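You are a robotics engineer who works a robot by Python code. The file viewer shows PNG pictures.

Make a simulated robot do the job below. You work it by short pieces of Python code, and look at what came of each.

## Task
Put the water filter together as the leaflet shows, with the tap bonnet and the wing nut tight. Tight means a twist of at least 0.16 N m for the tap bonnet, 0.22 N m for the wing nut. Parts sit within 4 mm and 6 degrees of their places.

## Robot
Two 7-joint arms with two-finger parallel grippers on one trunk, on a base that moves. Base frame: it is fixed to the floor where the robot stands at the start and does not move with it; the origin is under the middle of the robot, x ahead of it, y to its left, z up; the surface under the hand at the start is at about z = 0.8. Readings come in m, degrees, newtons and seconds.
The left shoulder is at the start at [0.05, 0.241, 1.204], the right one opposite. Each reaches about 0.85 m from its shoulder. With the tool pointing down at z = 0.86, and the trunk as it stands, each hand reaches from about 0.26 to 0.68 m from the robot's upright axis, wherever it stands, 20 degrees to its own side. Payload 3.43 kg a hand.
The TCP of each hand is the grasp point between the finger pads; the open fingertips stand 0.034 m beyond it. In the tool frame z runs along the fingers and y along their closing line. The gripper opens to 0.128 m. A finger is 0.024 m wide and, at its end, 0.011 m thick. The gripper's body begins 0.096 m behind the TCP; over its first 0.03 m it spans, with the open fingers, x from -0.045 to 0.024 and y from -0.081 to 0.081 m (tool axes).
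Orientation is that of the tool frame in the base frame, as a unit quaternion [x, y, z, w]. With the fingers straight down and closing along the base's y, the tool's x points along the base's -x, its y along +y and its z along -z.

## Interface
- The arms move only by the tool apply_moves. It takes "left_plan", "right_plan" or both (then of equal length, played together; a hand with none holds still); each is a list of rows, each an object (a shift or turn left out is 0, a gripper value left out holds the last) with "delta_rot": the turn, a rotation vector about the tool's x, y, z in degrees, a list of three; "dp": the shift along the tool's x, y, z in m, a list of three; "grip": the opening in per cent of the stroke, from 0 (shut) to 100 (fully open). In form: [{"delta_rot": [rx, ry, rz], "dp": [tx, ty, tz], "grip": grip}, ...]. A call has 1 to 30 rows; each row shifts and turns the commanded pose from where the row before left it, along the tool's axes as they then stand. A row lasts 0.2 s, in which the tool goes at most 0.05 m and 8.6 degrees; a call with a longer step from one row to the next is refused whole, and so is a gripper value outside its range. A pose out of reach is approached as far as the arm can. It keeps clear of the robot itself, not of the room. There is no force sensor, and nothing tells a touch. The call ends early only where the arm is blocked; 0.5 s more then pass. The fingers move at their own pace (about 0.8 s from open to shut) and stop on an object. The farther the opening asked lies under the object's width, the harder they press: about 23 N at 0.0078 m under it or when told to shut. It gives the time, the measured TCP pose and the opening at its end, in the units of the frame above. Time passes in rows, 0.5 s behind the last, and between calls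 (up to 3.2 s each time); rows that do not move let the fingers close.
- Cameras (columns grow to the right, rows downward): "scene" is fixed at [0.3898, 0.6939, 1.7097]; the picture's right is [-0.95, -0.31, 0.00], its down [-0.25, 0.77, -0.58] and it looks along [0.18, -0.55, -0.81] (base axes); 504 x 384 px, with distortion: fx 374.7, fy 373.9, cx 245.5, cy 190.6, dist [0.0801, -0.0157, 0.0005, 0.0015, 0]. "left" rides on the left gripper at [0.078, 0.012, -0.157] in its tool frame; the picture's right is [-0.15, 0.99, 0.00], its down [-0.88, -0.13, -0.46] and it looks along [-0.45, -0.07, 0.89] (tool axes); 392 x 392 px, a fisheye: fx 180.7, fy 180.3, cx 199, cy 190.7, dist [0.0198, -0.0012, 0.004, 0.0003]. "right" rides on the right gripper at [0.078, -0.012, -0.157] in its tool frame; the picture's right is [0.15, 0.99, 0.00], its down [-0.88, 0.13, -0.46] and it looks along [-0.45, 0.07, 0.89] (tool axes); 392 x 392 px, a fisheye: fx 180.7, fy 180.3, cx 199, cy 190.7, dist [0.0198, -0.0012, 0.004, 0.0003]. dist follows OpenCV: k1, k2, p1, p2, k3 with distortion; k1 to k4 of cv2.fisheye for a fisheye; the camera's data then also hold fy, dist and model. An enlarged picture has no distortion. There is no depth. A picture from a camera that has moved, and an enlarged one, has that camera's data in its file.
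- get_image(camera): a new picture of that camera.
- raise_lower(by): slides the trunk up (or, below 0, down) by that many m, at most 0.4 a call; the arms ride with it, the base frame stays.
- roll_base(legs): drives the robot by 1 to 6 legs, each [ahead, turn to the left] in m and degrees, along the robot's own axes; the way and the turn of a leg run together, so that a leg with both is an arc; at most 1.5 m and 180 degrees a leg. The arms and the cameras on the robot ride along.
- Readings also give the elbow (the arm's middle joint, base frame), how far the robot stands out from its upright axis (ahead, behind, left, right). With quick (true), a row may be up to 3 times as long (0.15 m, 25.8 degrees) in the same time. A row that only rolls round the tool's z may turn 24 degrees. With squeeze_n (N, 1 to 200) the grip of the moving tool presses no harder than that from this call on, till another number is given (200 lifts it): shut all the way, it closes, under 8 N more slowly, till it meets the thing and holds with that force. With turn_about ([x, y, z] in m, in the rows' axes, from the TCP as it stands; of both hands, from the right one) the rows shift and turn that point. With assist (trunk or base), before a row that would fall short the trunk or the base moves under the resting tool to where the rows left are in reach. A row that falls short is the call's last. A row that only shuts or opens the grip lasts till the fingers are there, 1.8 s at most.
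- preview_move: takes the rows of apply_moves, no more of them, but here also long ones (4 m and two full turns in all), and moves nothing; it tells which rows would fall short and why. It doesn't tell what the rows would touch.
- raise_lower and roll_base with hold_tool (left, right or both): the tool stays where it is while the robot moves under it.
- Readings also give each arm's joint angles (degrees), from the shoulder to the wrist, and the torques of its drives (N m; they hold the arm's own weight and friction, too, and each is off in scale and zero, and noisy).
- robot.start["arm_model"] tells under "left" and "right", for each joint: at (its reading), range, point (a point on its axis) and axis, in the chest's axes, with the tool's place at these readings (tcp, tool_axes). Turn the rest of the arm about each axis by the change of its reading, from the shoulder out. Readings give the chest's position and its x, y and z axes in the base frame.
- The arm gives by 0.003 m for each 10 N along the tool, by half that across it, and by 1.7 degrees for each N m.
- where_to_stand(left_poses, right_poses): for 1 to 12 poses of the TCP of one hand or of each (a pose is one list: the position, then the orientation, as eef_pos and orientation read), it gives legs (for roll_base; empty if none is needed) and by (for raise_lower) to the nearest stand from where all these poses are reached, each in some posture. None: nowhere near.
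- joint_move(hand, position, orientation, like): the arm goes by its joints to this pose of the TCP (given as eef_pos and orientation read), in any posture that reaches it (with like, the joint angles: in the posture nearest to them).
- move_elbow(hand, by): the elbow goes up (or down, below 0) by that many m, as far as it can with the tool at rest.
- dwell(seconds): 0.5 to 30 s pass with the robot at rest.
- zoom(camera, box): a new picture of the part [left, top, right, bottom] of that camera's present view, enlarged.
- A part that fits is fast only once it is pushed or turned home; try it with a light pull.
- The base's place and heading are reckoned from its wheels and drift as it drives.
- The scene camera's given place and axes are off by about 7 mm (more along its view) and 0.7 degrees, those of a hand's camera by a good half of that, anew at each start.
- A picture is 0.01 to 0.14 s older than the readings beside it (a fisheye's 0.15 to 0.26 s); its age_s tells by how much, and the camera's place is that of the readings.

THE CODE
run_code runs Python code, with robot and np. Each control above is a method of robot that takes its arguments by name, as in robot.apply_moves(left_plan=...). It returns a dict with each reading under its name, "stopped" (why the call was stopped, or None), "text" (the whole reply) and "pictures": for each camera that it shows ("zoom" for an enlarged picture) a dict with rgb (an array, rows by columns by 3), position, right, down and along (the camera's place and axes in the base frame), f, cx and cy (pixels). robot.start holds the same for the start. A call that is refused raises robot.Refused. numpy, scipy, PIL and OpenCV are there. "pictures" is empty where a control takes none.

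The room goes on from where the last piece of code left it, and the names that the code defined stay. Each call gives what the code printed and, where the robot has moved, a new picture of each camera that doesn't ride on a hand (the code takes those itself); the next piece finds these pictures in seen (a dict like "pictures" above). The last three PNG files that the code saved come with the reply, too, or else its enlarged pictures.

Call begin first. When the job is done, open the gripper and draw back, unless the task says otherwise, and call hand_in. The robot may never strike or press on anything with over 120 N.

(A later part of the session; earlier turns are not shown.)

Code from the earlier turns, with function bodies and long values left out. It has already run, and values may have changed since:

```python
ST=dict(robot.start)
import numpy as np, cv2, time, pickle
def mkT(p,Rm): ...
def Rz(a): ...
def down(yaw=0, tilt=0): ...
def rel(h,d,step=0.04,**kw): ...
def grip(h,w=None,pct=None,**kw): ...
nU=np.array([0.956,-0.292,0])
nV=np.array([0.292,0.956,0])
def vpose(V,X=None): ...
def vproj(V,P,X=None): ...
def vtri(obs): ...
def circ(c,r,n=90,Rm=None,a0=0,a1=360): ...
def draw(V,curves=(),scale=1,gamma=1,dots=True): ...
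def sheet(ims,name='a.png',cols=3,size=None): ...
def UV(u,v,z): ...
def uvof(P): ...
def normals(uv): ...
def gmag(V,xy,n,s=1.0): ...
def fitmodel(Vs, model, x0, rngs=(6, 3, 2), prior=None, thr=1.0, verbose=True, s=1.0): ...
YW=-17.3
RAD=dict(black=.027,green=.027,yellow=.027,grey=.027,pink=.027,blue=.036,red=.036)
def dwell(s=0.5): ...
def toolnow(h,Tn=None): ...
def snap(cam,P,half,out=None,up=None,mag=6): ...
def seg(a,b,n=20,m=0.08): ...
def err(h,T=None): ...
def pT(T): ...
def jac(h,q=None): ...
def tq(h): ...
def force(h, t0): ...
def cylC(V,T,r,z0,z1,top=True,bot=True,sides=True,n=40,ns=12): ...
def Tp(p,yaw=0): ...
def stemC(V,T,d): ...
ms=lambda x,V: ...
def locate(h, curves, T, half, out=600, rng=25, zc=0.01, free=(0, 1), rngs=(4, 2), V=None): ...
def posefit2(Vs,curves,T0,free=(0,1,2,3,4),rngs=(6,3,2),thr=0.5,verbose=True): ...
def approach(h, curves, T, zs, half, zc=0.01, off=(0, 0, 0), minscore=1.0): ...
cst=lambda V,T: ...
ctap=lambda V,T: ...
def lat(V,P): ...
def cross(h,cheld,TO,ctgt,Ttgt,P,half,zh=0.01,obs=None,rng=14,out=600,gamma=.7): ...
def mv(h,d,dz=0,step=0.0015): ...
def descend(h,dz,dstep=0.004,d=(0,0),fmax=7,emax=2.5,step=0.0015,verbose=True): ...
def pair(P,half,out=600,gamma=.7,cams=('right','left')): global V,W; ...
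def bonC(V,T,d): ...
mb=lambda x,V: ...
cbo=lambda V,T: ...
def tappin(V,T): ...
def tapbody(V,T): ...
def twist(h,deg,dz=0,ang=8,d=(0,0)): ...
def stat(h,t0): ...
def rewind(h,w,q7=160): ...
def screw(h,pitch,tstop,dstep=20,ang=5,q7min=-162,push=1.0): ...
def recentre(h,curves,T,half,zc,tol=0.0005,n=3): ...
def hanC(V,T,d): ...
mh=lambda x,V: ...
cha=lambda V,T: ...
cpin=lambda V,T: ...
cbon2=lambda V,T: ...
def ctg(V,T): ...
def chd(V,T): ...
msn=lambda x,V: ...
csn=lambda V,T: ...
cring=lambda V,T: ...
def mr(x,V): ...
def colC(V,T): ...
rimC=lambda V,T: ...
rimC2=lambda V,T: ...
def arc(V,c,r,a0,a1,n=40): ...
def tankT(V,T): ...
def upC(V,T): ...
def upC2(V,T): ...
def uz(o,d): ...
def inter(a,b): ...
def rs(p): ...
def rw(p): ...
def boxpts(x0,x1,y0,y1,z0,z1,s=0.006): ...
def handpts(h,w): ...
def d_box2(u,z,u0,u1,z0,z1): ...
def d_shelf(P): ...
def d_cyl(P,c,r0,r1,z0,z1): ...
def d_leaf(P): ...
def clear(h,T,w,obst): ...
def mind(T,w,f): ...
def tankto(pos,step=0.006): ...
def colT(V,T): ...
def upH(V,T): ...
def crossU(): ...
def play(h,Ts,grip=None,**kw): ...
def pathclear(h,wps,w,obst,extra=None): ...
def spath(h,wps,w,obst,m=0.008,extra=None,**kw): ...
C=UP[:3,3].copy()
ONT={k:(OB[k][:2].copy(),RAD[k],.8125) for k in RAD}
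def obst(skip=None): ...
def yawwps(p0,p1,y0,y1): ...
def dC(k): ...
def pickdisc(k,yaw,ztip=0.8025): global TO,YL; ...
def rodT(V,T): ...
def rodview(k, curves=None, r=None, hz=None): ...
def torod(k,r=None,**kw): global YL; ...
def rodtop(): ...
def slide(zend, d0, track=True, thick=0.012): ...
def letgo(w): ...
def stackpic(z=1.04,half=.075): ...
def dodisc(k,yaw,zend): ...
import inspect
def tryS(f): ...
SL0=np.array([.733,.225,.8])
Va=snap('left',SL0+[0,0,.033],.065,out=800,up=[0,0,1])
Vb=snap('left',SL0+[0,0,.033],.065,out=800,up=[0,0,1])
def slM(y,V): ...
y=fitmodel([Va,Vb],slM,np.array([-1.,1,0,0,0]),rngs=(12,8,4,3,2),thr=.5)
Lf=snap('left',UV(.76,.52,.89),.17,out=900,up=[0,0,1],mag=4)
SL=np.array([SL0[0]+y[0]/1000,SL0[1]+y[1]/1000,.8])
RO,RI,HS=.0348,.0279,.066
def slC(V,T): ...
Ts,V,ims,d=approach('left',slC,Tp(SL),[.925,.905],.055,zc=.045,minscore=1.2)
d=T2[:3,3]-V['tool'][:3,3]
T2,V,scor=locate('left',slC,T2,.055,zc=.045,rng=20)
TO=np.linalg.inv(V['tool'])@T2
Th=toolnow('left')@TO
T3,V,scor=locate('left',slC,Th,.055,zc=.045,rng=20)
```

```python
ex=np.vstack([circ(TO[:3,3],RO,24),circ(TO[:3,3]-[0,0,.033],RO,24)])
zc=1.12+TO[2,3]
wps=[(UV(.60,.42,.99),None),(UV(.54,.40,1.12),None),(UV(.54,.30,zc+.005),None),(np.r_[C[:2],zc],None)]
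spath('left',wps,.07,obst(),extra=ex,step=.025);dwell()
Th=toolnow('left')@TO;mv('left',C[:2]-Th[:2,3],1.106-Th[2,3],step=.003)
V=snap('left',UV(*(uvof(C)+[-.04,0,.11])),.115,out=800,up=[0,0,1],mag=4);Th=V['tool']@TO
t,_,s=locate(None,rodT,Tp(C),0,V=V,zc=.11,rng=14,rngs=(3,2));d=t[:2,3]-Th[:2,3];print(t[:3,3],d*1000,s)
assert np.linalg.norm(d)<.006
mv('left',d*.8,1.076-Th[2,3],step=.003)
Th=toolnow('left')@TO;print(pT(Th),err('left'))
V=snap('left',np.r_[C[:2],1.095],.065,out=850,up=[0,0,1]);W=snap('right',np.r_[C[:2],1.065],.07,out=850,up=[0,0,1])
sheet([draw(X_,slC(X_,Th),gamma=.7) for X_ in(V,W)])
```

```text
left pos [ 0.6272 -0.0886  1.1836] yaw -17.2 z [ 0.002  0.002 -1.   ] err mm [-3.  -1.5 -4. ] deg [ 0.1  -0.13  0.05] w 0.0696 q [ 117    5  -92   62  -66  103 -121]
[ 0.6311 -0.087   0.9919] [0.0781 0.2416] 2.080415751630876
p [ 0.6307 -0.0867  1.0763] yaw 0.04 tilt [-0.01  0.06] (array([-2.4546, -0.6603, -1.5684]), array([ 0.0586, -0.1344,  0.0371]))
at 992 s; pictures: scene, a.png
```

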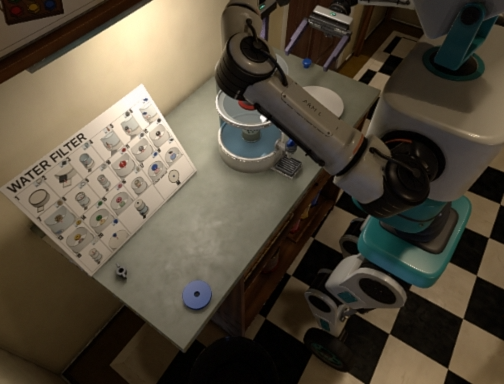

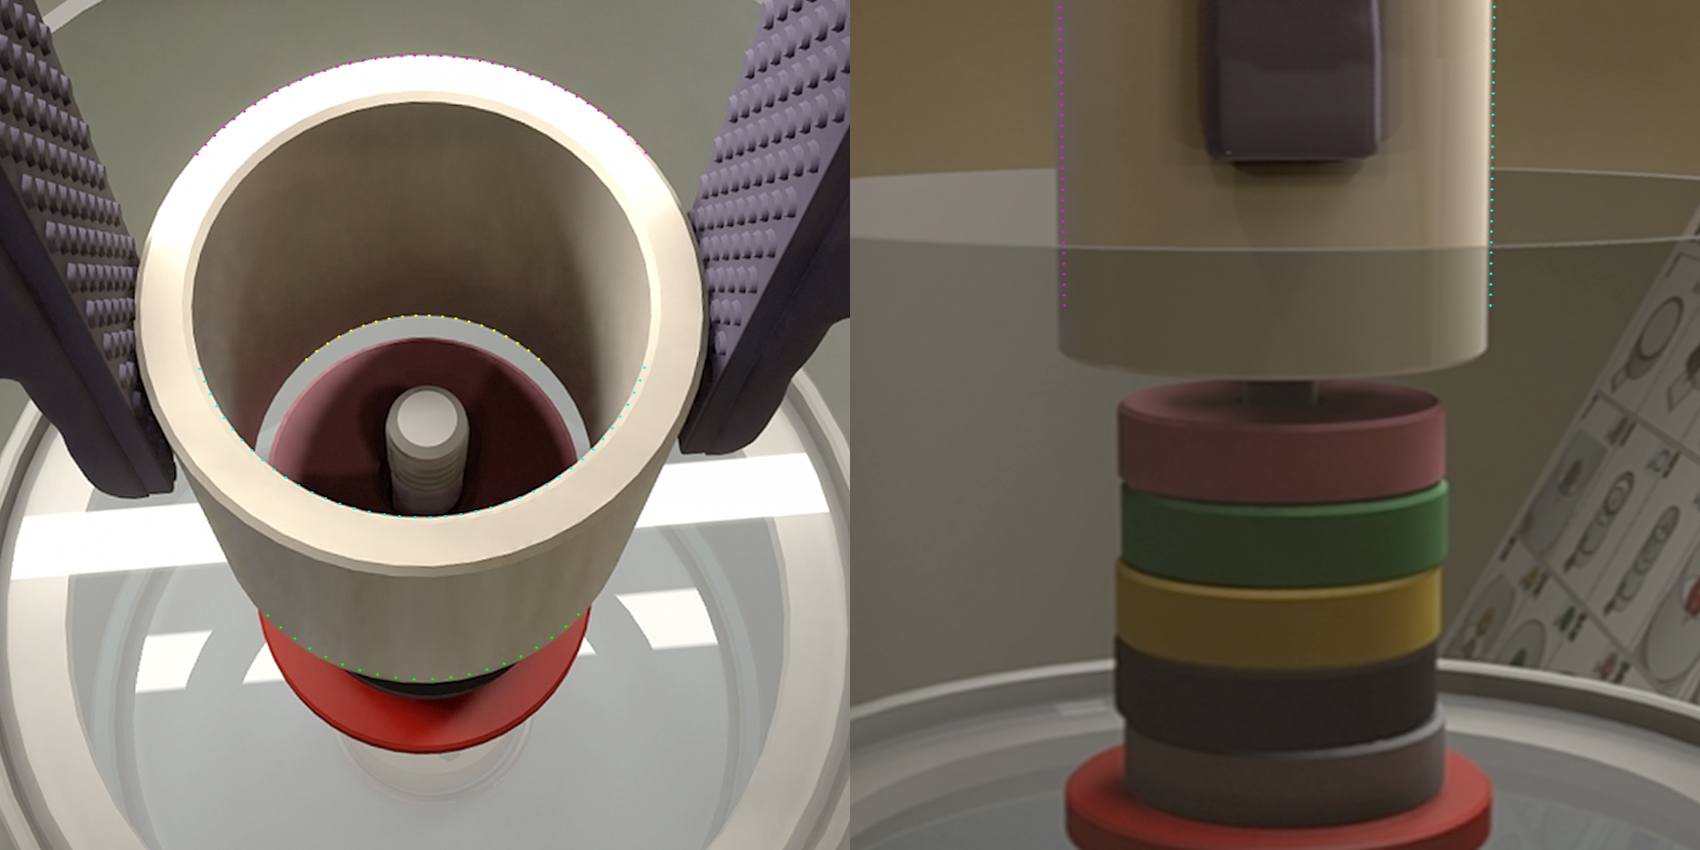

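```python
def sidefit(W,c0,r,z0,z1,rng=3.0):
    # lateral offset (mm, along lat) of a vertical cylinder seen from the side, radius free by +-0.6
    n=lat(W,np.r_[c0[:2],z0]);best=None
    for dr in(-.0004,0,.0004):
      for s_ in np.arange(-rng,rng+.01,.1):
        Tt=Tp(np.r_[c0[:2]+n*s_/1000,0]);uv=[vproj(W,c_) for c_ in cylC(W,Tt,r+dr,z0,z1,top=False,bot=False,ns=14)]
        gs=[gmag(W,u_,normals(u_)).mean() for u_ in uv];g=np.sqrt(gs[0]*gs[1])
        if best is None or g>best[0]: best=(g,s_,Tt,dr)
    return best[1],cylC(W,best[2],r+best[3],z0,z1,top=False,bot=False,ns=8)
ZD={'grey':1.004,'black':1.017,'yellow':1.030,'green':1.043,'pink':1.056}
def slview(show=True):
    V=snap('left',np.r_[C[:2],1.09],.045,out=700,up=[0,0,1]);Th=V['tool']@TO;zb=Th[2,3]
    W=snap('right',np.r_[C[:2],1.05],.06,out=850,up=[0,0,1]);n=lat(W,C)
    ss,cs=sidefit(W,C,.035,zb+.002,min(zb+.018,1.097));out={}
    for k,z in ZD.items():
        if z+.011<zb-.003:
            s_,c_=sidefit(W,C,.027,z+.002,z+.011);out[k]=round(s_-ss,1);cs=cs+c_
    t,_,s=locate(None,lambda V,T:[circ(T[:3,3],.0062,40)],Tp(np.r_[C[:2],1.0957]),0,V=V,zc=0,rng=25,rngs=(4,2))
    pk=lambda V,T:[arc(V,T[:3,3],.027,110,250,40)]
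    p,_,s2=locate(None,pk,Tp(np.r_[C[:2],1.0683]),0,V=V,zc=0,rng=20,rngs=(4,2))
    ctr=lambda z:(Th[:3,3]+Th[:3,2]*(z-zb))[:2]
    f=lambda d:np.array([d@nU[:2],d@nV[:2]]).round(4)*1000
    print('  zb %.4f'%zb,'side disc-sleeve',out,'n.u %.2f'%(n@nU[:2]),'| own (u,v) rod',f(t[:2,3]-ctr(1.0957)),'s %.1f'%s,'pink',f(p[:2,3]-ctr(1.068)),'s %.1f'%s2)
    return out,f(t[:2,3]-ctr(1.0957)),f(p[:2,3]-ctr(1.068)),[draw(V,[circ(t[:3,3],.0062,40)]+pk(V,p),gamma=.6),draw(W,cs,gamma=.6)]
o_,r_,p_,ims=slview();sheet(ims,size=850)
```

```text
zb 1.0763 side disc-sleeve {'grey': np.float64(1.9), 'black': np.float64(0.4), 'yellow': np.float64(0.9), 'green': np.float64(1.9), 'pink': np.float64(1.4)} n.u 1.00 | own (u,v) rod [ 0.8 -0.7] s 3.3 pink [ 0.2 -0.6] s 3.7
at 992 s; pictures: a.png
```

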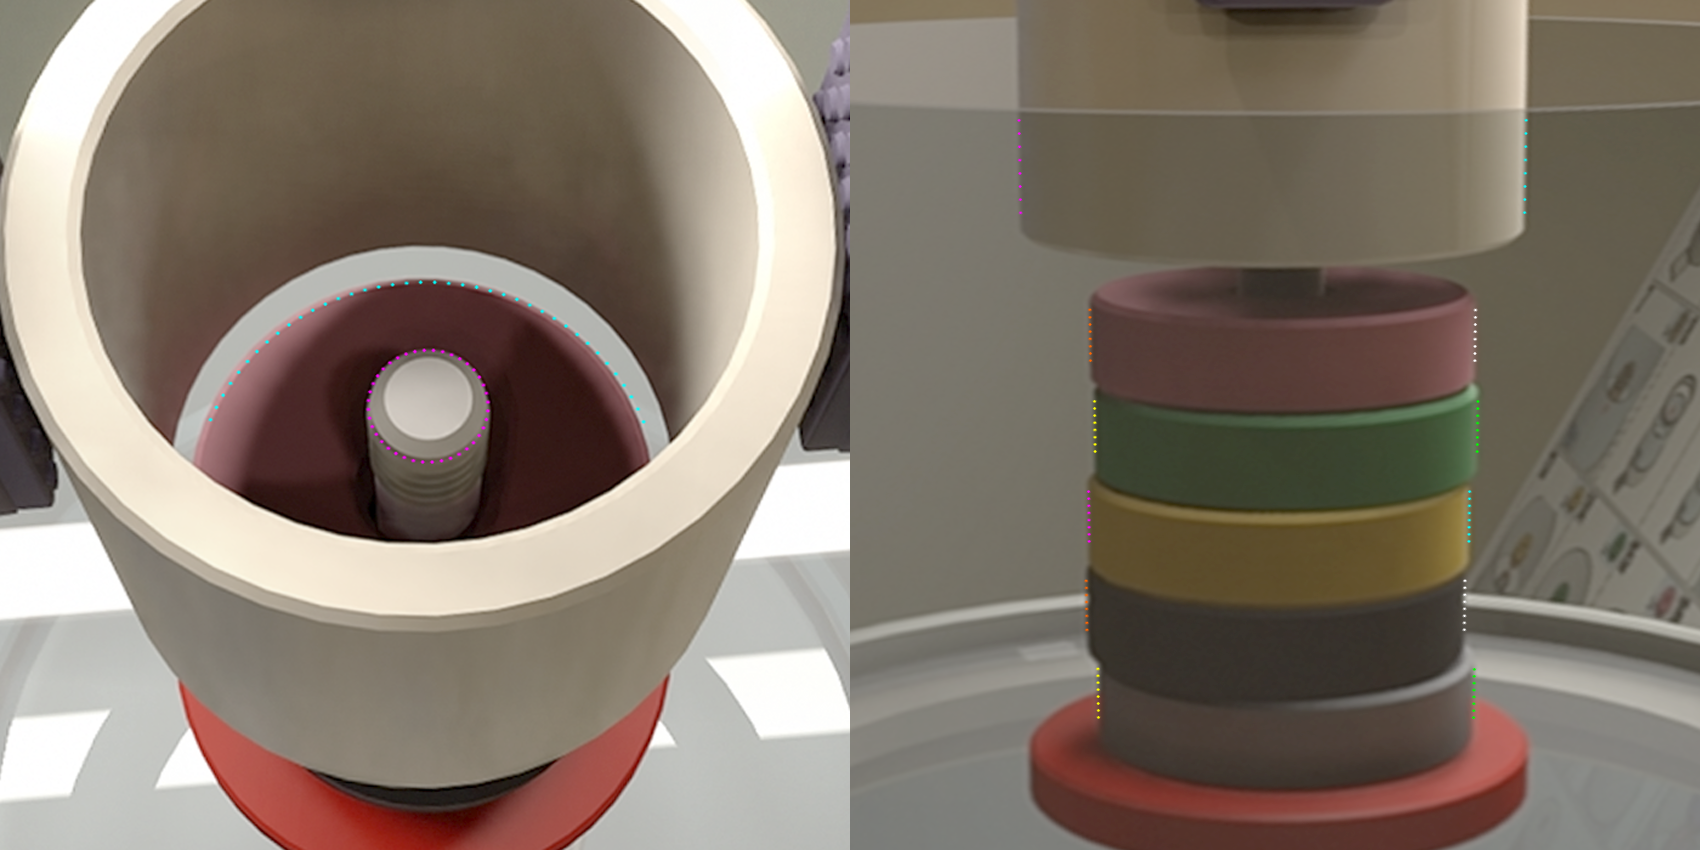

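```python
duv=lambda u,v:(nU[:2]*u+nV[:2]*v)/1000
mv('left',duv(1.3,-.4),-.004)
o_,r_,p_,ims=slview()
d=duv(o_['pink'],p_[1]*.7)*.8
t0=tq('left')
ok=descend('left',.008,dstep=.002,d=d,fmax=3,emax=1.8);print(ok)
o_,r_,p_,ims=slview();sheet(ims,size=850)
```

```text
zb 1.0715 side disc-sleeve {'grey': np.float64(0.2), 'black': np.float64(-1.3), 'yellow': np.float64(-0.8), 'green': np.float64(-0.2), 'pink': np.float64(-0.3)} n.u 1.00 | own (u,v) rod [-0.8 -0.2] s 4.0 pink [-1.1  0.5] s 5.8
  down 2.0 z 1.1377 err [-2.4 -0.1 -1.8] [ 0.1 -0.1  0. ] F [-0.7  2.2  0.8]
  down 4.0 z 1.1354 err [-2.4 -0.2 -2.1] [ 0.2 -0.1 -0.1] F [-0.2 -0.3 -0.2]
  down 6.0 z 1.1336 err [-2.1  0.1 -1.9] [ 0.1 -0.1  0.1] F [-0.2  0.  -0.1]
  down 8.0 z 1.1311 err [-1.9 -0.3 -2.4] [ 0.1 -0.1  0.1] F [ 0.1  0.3 -0.4]
True
  zb 1.0635 side disc-sleeve {'grey': np.float64(0.3), 'black': np.float64(-1.2), 'yellow': np.float64(-0.7), 'green': np.float64(0.0)} n.u 1.00 | own (u,v) rod [-1.  -0.9] s 4.2 pink [-1.7  0. ] s 3.0
at 998 s; pictures: scene, a.png
```

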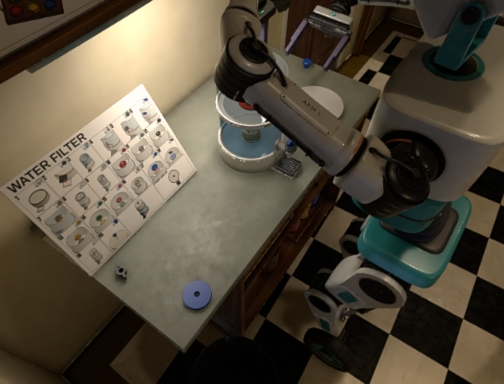

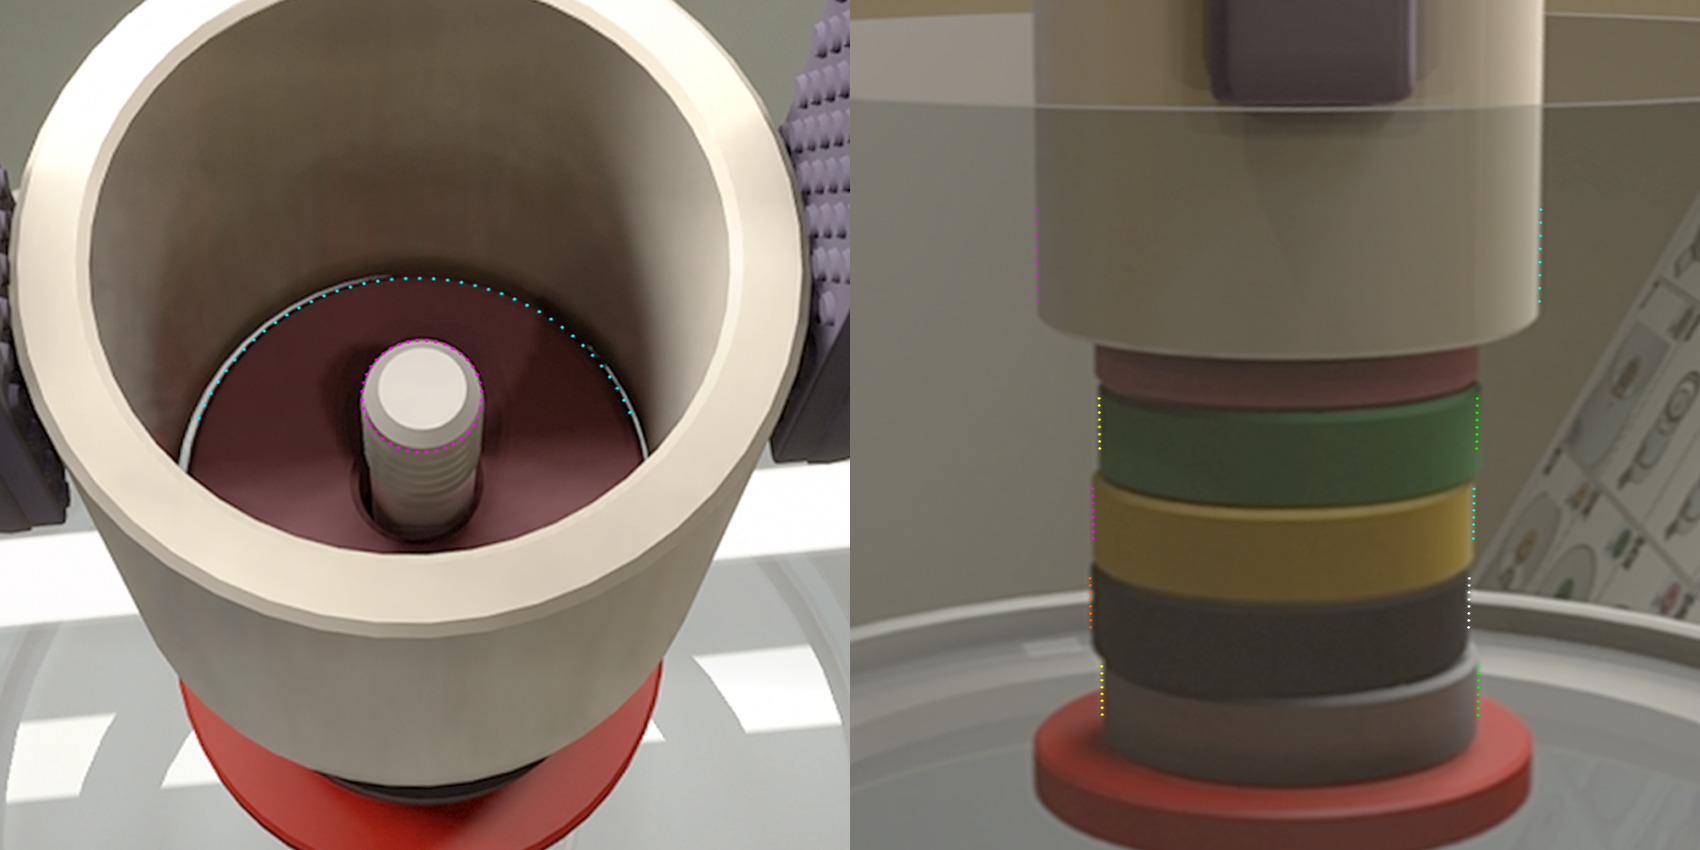

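```python
for k in ['green','yellow','black','grey']:
    zb=(toolnow('left')@TO)[2,3]
    du=o_.get(k,0);d=duv(np.clip(du*.7,-1,1),np.clip(r_[1]*.5,-.6,.6))
    ok=descend('left',zb-(ZD[k]+.0075),dstep=.0033,d=d,fmax=3,emax=1.8)
    o_,r_,p_,ims=slview()
    if not ok: print('blocked at',k);break
sheet(ims,size=850)
```

```text
down 3.3 z 1.1279 err [-2.  -0.5 -2.3] [ 0.1 -0.2  0. ] F [ 0.2 -0.8 -0.2]
  down 6.6 z 1.1254 err [-2.  -0.2 -1.5] [ 0.2 -0.1 -0.1] F [-0.2  1.5  0.7]
  down 9.9 z 1.1220 err [-1.5 -1.3 -1.5] [ 0.1 -0.1 -0.1] F [ 0.1 -0.8  0.1]
  down 13.0 z 1.1191 err [-1.8 -0.1 -1.4] [ 0.1 -0.1 -0. ] F [-0.1 -0.5  0.1]
  zb 1.0515 side disc-sleeve {'grey': np.float64(0.4), 'black': np.float64(-1.1), 'yellow': np.float64(-0.6)} n.u 1.00 | own (u,v) rod [-0.5 -0.1] s 4.5 pink [-1.3  0.4] s 1.8
  down 3.3 z 1.1161 err [-1.6  0.3 -1.1] [ 0.  -0.1  0. ] F [0.2 1.4 0.6]
  down 6.6 z 1.1114 err [-0.5  0.3 -2.5] [ 0.1 -0.2  0. ] F [ 0.6 -0.7 -0.6]
  down 9.9 z 1.1093 err [-0.7  0.8 -1.3] [ 0.1 -0.2 -0.1] F [ 0.9  0.7 -0.4]
  down 13.2 z 1.1059 err [-1.2  0.6 -1.4] [ 0.1 -0.2 -0. ] F [ 0.7  0.8 -0.4]
  down 14.0 z 1.1057 err [-2.5  0.2 -0.8] [ 0.2 -0.3 -0.1] F [0.1 1.7 0.7]
  zb 1.0381 side disc-sleeve {'grey': np.float64(1.4), 'black': np.float64(-0.1)} n.u 1.00 | own (u,v) rod [ 0.6 -0.6] s 4.7 pink [-0.5  0.1] s 2.1
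  down 3.3 z 1.1015 err [-1.8  0.2 -1.7] [ 0.1 -0.1  0. ] F [ 0.5 -1.5 -1. ]
  down 6.6 z 1.0972 err [-1.2 -0.2 -2.7] [ 0.1 -0.2 -0. ] F [ 0.9 -1.4 -0.9]
  down 9.9 z 1.0945 err [-0.7 -0.3 -2.1] [ 0.2 -0.1  0. ] F [ 0.4 -0.4 -1.4]
  down 13.2 z 1.0913 err [-1.2  0.4 -2. ] [ 0.1 -0.1 -0. ] F [-0.1 -0.1 -0.2]
  down 13.6 z 1.0913 err [-1.3  0.4 -1.6] [ 0.1 -0.1 -0. ] F [ 0.3 -1.  -0.7]
  zb 1.0237 side disc-sleeve {'grey': np.float64(0.7)} n.u 1.00 | own (u,v) rod [-0.2 -0.5] s 3.7 pink [-1. -0.] s 2.8
  down 3.3 z 1.0872 err [-1.  -0.5 -2.4] [0.2 0.  0.1] F [ 0.5 -2.  -1.2]
  down 6.6 z 1.0840 err [-0.7 -0.5 -2.3] [ 0.2 -0.2  0.1] F [ 0.4  0.7 -0.3]
  down 9.9 z 1.0801 err [-0.7  0.7 -2.9] [ 0.1 -0.1  0. ] F [ 0.5  0.2 -0.1]
  down 12.2 z 1.0788 err [-0.9  0.3 -2. ] [ 0.1 -0.1  0. ] F [ 0.8 -1.  -0.8]
  zb 1.0111 side disc-sleeve {} n.u 1.00 | own (u,v) rod [-0.8 -0.8] s 2.6 pink [-1.1  0. ] s 5.0
at 1022 s; pictures: scene, a.png
```

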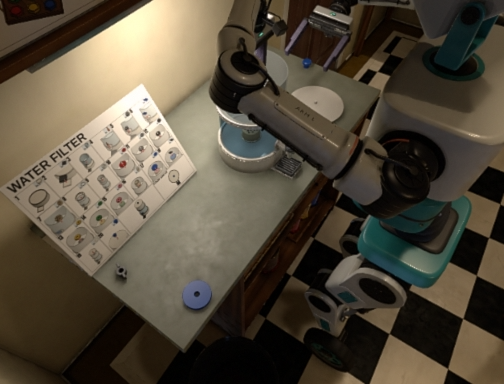

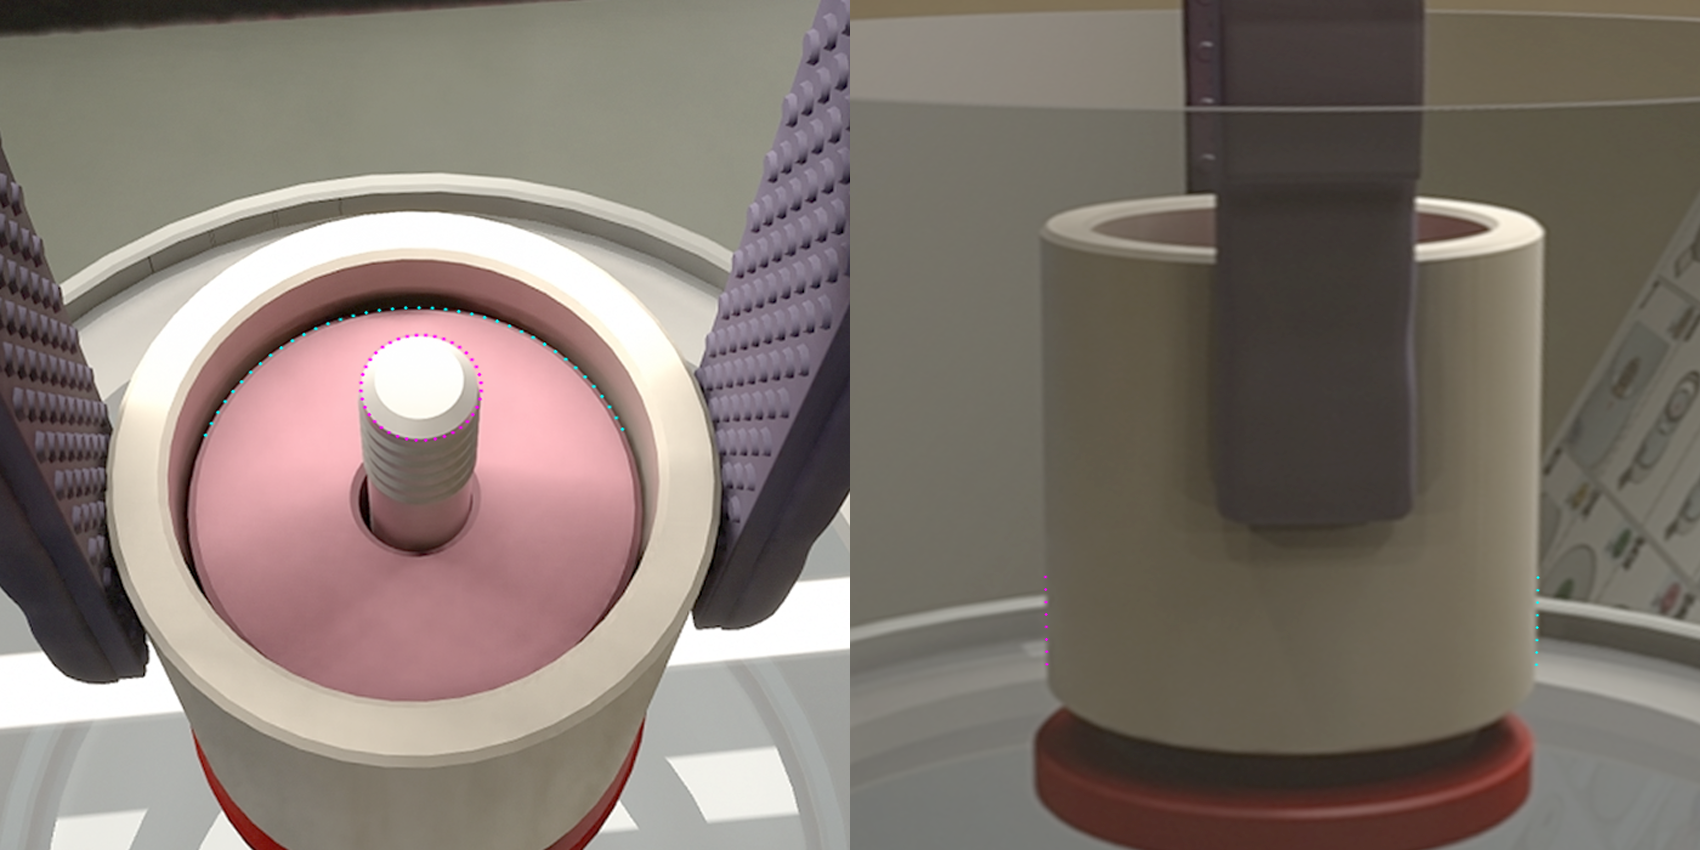

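```python
ok=descend('left',.014,dstep=.0015,d=duv(-.4,-.3),fmax=3,emax=1.8)
z=(toolnow('left')@TO)[2,3];print(ok,z)
if (not ok) and abs(z-1.004)<.0025:
    letgo(.086)
sheet(stackpic(1.05,.06),size=850)
```

```text
down 1.5 z 1.0767 err [-0.6  0.7 -2.5] [ 0.1 -0.2 -0. ] F [ 0.1 -0.2  0. ]
  down 3.0 z 1.0758 err [-0.3 -0.2 -1.9] [ 0.2 -0.2  0. ] F [ 0.2 -0.3  0. ]
  down 4.5 z 1.0749 err [-0.6 -0.7 -1.4] [ 0.1 -0.1  0.1] F [-0.1  0.9  0.1]
  down 6.0 z 1.0735 err [ 0.4 -0.1 -1.2] [ 0.1 -0.1 -0. ] F [ 0.3 -0.5  0.4]
  down 7.5 z 1.0718 err [-0.3 -0.5 -1.4] [ 0.1 -0.2  0.1] F [0.1 0.1 0. ]
  down 9.0 z 1.0706 err [-0.9 -0.4 -1.1] [-0.  -0.1  0. ] F [0.1 0.6 2.3]
  down 10.5 z 1.0707 err [-0.7 -0.3  0.5] [-0.  -0.2  0.1] F [1.7 1.4 6. ]
False 1.0030617951091585
left width 0.0863
at 1033 s; pictures: scene, a.png
```

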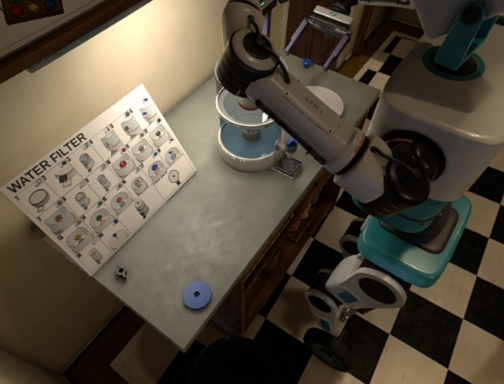

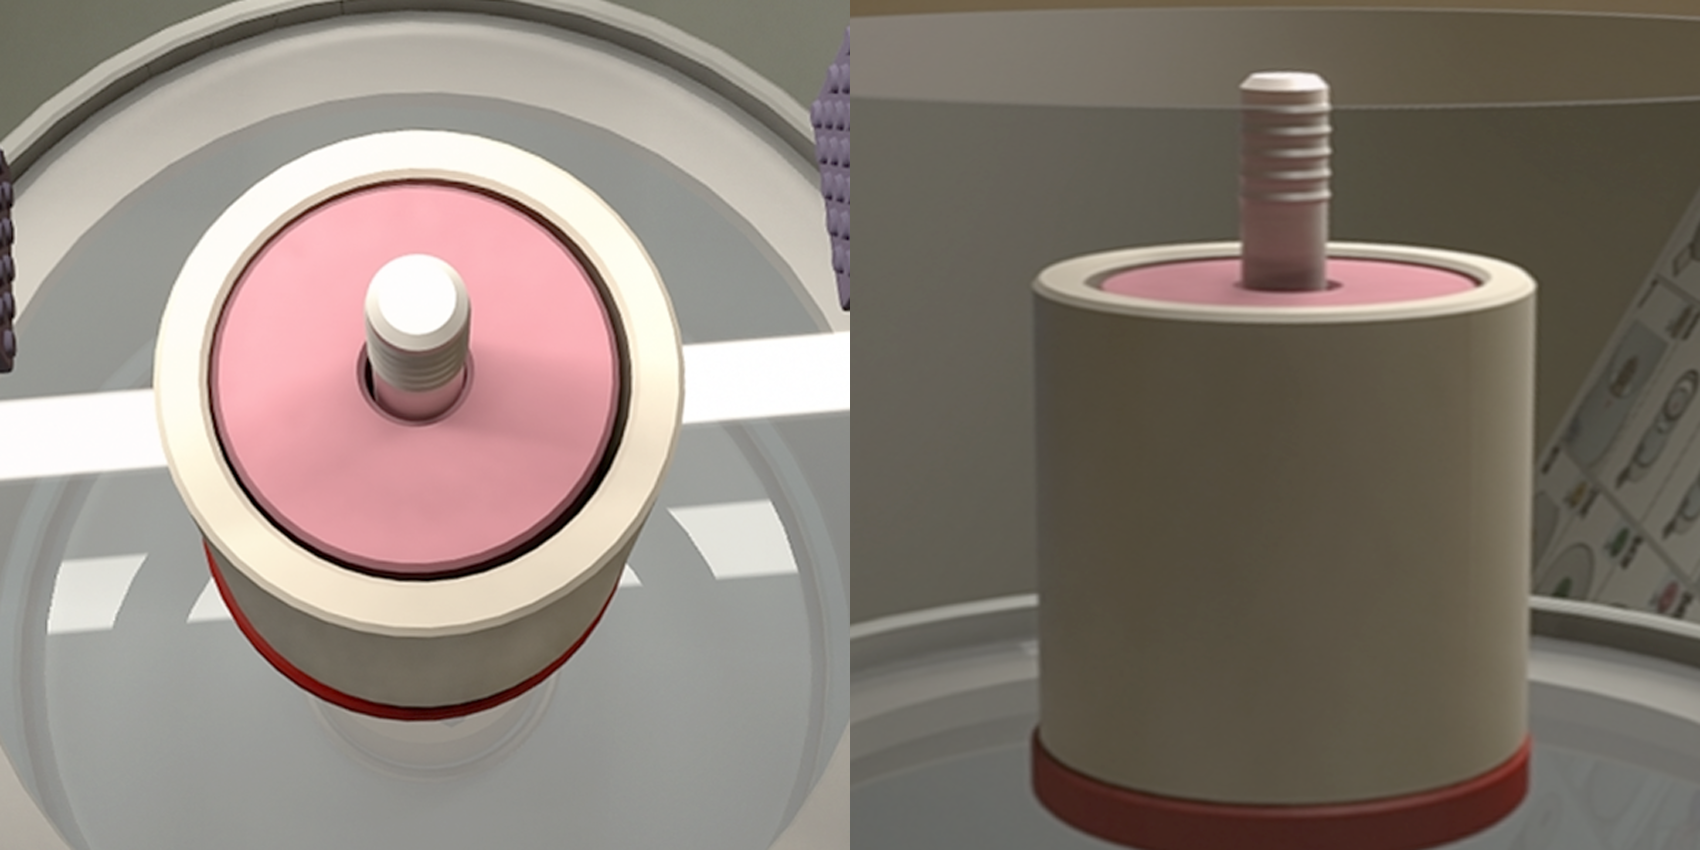

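```python
RODLO=.079;YL=0
k='blue'
im=pickdisc(k,60)
d,ims=torod(k)
if np.linalg.norm(d)>.001: sheet(ims,size=600);raise RuntimeError('not centred')
ok=slide(1.0695,d*.7+nU[:2]*.0007,thick=.008);print(ok)
z=(toolnow('left')@TO)[2,3]
if ok: letgo(2*RAD[k]+.012)
sheet([ims[2]]+stackpic(1.06,.06))
```

```text
left pos [0.6031 0.4206 0.8986] yaw 42.6 z [-0.001  0.002 -1.   ] err mm [-2.3  0.4 -1.4] deg [ 0.11  0.04 -0.14] w 0.0863 q [ 106   98 -117  113  -97   80 -104]
  z 0.8740 part [0.6054 0.4192 0.8   ] part-tool mm [ 0.8 -0.3] score 2.8
  z 0.8505 part [0.606 0.419 0.8  ] part-tool mm [0.8 1. ] score 2.6
  part-tool [  0.5  -1.  -37. ] score 2.7
left width 0.0775
left width 0.0685
  in hand [0.0006 0.0003 0.037 ] slip [-0.02 -0.03] score 2.4
left pos [ 0.6289 -0.0892  1.1594] yaw -17.0 z [ 0.002 -0.    -1.   ] err mm [-1.3 -2.1 -0.6] deg [-0.02 -0.11  0.28] w 0.0685 q [ 114    6  -91   65  -69  101 -119]
  rod-part own [ 0.4  -2.14] score 2.0 3.0 | along n own 1.17 side 2.00 | z 1.0996 rod [ 0.6301 -0.0875]
  rod-part own [ 0.21 -1.11] score 2.0 3.0 | along n own 0.61 side 1.40 | z 1.1007 rod [ 0.6306 -0.0871]
  rod-part own [-0.06 -0.15] score 2.0 3.1 | along n own -0.01 side 0.60 | z 1.1000 rod [ 0.6301 -0.0873]
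  z 1.0847 rod-part [0.3 0.8] s 3.9 err [-2.8 -0.4 -3.1] F [-0. -0. -0.]
  z 1.0730 rod-part [0.  0.5] s 2.7 err [-3.  -0.9 -2.6] F [ 0.5 -0.2 -0.7]
  contact True at z 1.0704 expected 1.0695
True
left width 0.0832
at 1072 s; pictures: scene, a.png
```

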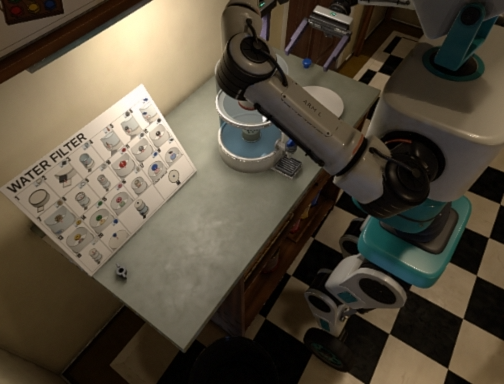

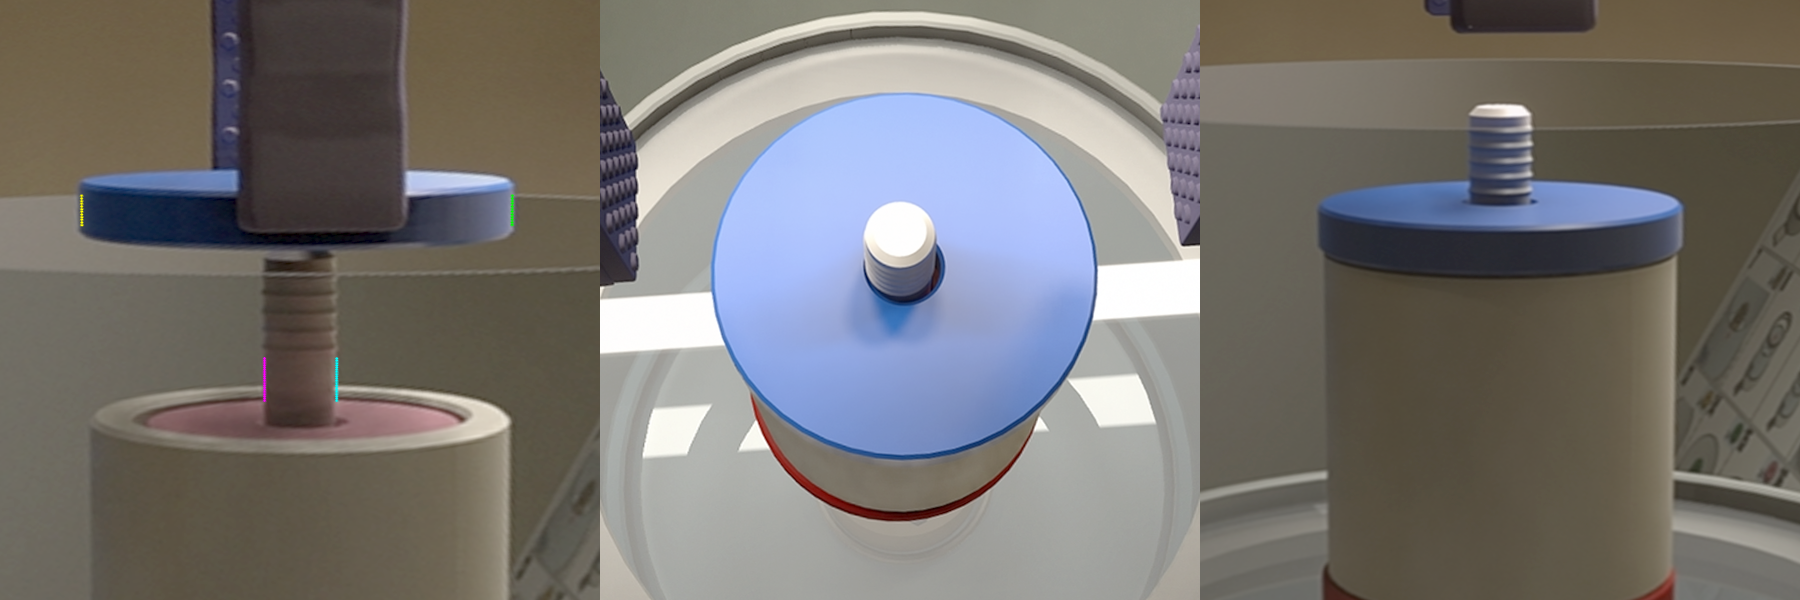

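```python
WN0=np.array([.811,.425,.8]);print(uvof(WN0))
wps=[(UV(.53,.30,1.16),down(YW)),(UV(.53,.45,1.03),None),(UV(.55,.60,.90),None)]
spath('left',wps,.06,obst(),step=.03,grip=.06/.128*100);dwell()
Va=snap('left',WN0+[0,0,.008],.04,out=800,up=[0,0,1])
spath('left',[(np.r_[WN0[:2],.89],None)],.06,obst(),step=.008);dwell()
Vb=snap('left',WN0+[0,0,.008],.04,out=800,up=[0,0,1])
sheet([draw(X_,gamma=.7) for X_ in(Va,Vb)])
```

```text
[0.6512 0.6431 0.8   ]
left pos [0.6977 0.4112 0.8972] yaw -17.0 z [-0.001 -0.004 -1.   ] err mm [-3.3 -1.8 -2.8] deg [-0.23  0.03  0.28] w 0.0607 q [  91   81 -104   92  -90   77 -169]
Traceback (most recent call last):
  File "code133", line 5, in <module>
    spath('left',[(np.r_[WN0[:2],.89],None)],.06,obst(),step=.008);dwell()
    ~~~~~^^^^^^^^^^^^^^^^^^^^^^^^^^^^^^^^^^^^^^^^^^^^^^^^^^^^^^^^^
RuntimeError: left hand would fall short: row 1 (row 1: joint 7 at its end (1 is at the shoulder); short by 0.075 m and 0.0 degrees; another posture of the arm reaches the last pose; with assist the robot looks for a place from which the rows are in reach)
at 1078 s; pictures: scene, 3855_zoom.png, 3856_zoom.png, 3857_zoom.png
```

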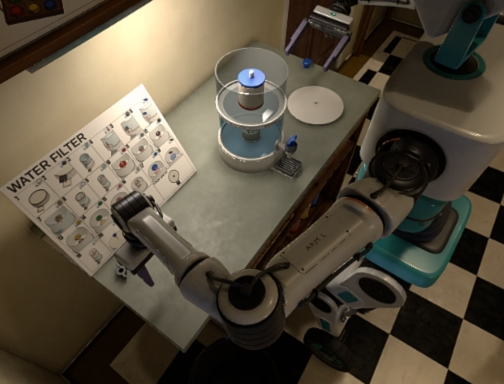

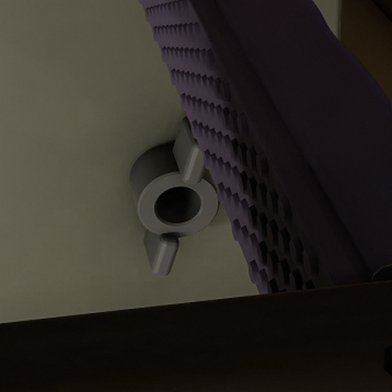

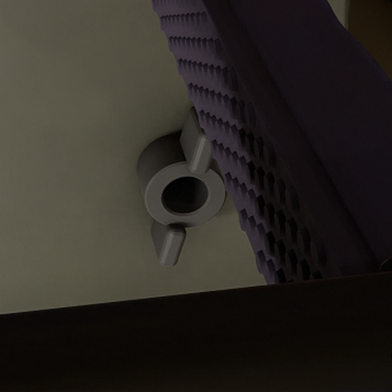

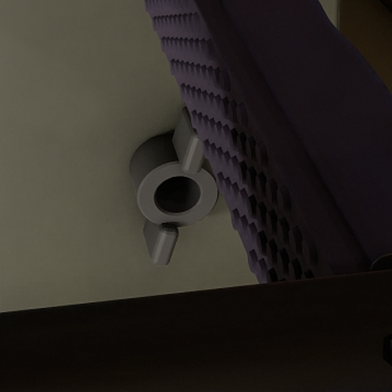

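```python
spath('left',[(UV(.56,.60,.91),down(YW+30))],.06,obst(),step=.008,ang=6);dwell()
Va=snap('left',WN0+[0,0,.008],.04,out=800,up=[0,0,1])
spath('left',[(np.r_[WN0[:2],.89],None)],.06,obst(),step=.008);dwell();YL=30
Vb=snap('left',WN0+[0,0,.008],.04,out=800,up=[0,0,1])
sheet([draw(X_,gamma=.6) for X_ in(Va,Vb)])
```

```text
left pos [0.7078 0.4089 0.907 ] yaw 12.7 z [ 0.004  0.002 -1.   ] err mm [-2.8 -1.2 -3. ] deg [ 0.14 -0.22  0.04] w 0.0607 q [  90   79 -102   90  -90   78 -139]
left pos [0.8071 0.4226 0.8885] yaw 12.6 z [ 0.002  0.002 -1.   ] err mm [-3.9 -2.4 -1.5] deg [ 0.13 -0.1  -0.07] w 0.0607 q [  86   60 -102   54  -82   76 -156]
at 1083 s; pictures: scene, a.png
```

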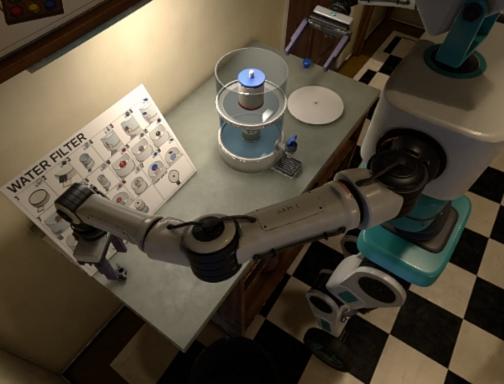

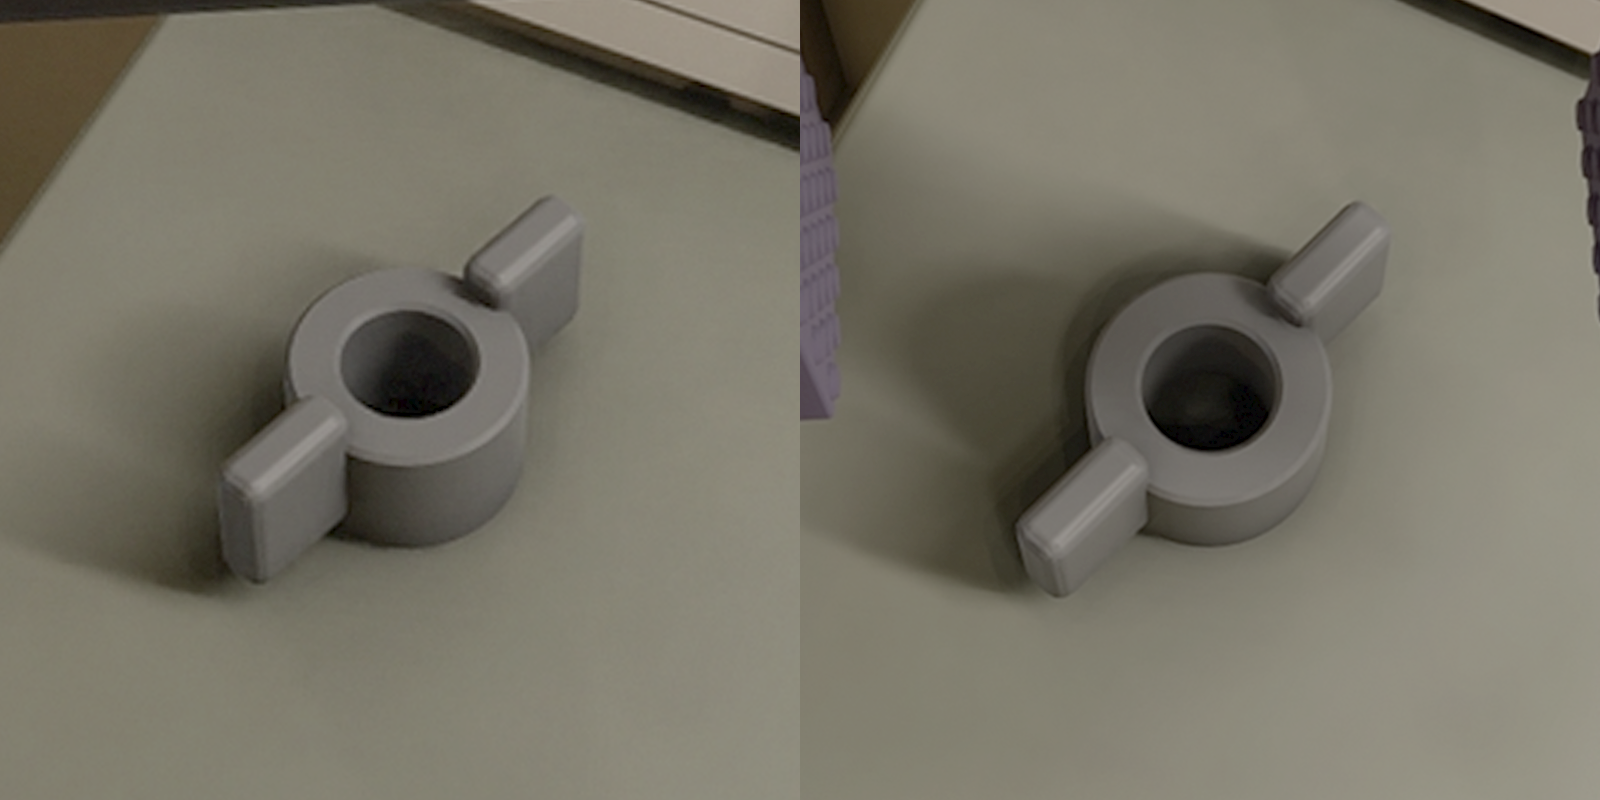

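```python
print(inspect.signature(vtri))
for nm,a,b in [('hub',(410,362),(410,387)),('w1',(565,209),(570,217)),('w2',(245,480),(240,535)),('w2bot',(250,578),(255,592))]:
    print(nm,vtri([Va,Vb],[np.array(a,float),np.array(b,float)]))
```

```text
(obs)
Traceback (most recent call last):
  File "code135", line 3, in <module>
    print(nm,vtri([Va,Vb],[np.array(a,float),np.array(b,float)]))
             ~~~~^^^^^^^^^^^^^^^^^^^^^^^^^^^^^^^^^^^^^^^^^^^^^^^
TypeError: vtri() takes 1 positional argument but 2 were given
at 1083 s; pictures: none, as the robot has not moved
```

```python
for nm,a,b in [('hub',(410,362),(410,387)),('w1',(565,209),(570,217)),('w2',(245,480),(240,535)),('w2bot',(250,578),(255,592))]:
    print(nm,vtri([(Va,np.array(a,float)),(Vb,np.array(b,float))]))
```

```text
hub (array([0.8088, 0.4244, 0.8174]), array([0.01, 0.01]))
w1 (array([0.8275, 0.4116, 0.8206]), array([0.02, 0.02]))
w2 (array([0.7909, 0.4375, 0.8202]), array([0.1, 0.1]))
w2bot (array([0.7892, 0.4369, 0.8058]), array([0.25, 0.25]))
at 1083 s; pictures: none, as the robot has not moved
```

```python
def wnC(V,T,p=None):
    rh,hh,rb,L,tw,hw=p if p is not None else WP
    f=lambda q:np.asarray(q)@T[:3,:3].T+T[:3,3]
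    cam=T[:3,:3].T@(vpose(V)[1]-T[:3,3]);out=[f(circ([0,0,hh-.0003],rb,30))]
    for s in(-1,1):
        far=np.sign(cam[1])!=s
        out.append(f(circ([0,0,hh-.0004],rh,20,None,s*90-50,s*90+50)))
    sf=-np.sign(cam[1])
    for sx in(-1,1): out.append(f(seg([sx*(rh+.003),sf*tw,hw-.001],[sx*(L-.002),sf*tw,hw-.001],8,0.05)))
    return out
def wnM(y,V):
    T=mkT([.8088+y[0]/1000,.4244+y[1]/1000,.8],Rz(-35.3+y[2]));return wnC(V,T,(.0115+y[3]/1000,.0165+y[4]/1000,.0065+y[5]/1000,.0245,.0025,.02))
y=fitmodel([Va,Vb],wnM,np.zeros(6),rngs=(10,6,4,3),thr=.4);print(y)
sheet([draw(X_,wnM(y,X_),gamma=.6) for X_ in(Va,Vb)])
```

```text
fit [ 0.1523  0.2057 -1.2766  0.3844  0.7061  0.0037] res [['1.22/29', '0.82/20', '0.92/19', '1.53/8', '0.55/5'], ['0.21/30', '0.19/20', '0.39/17', '1.32/8', '0.81/8']]
[ 0.1523  0.2057 -1.2766  0.3844  0.7061  0.0037]
at 1083 s; pictures: a.png
```

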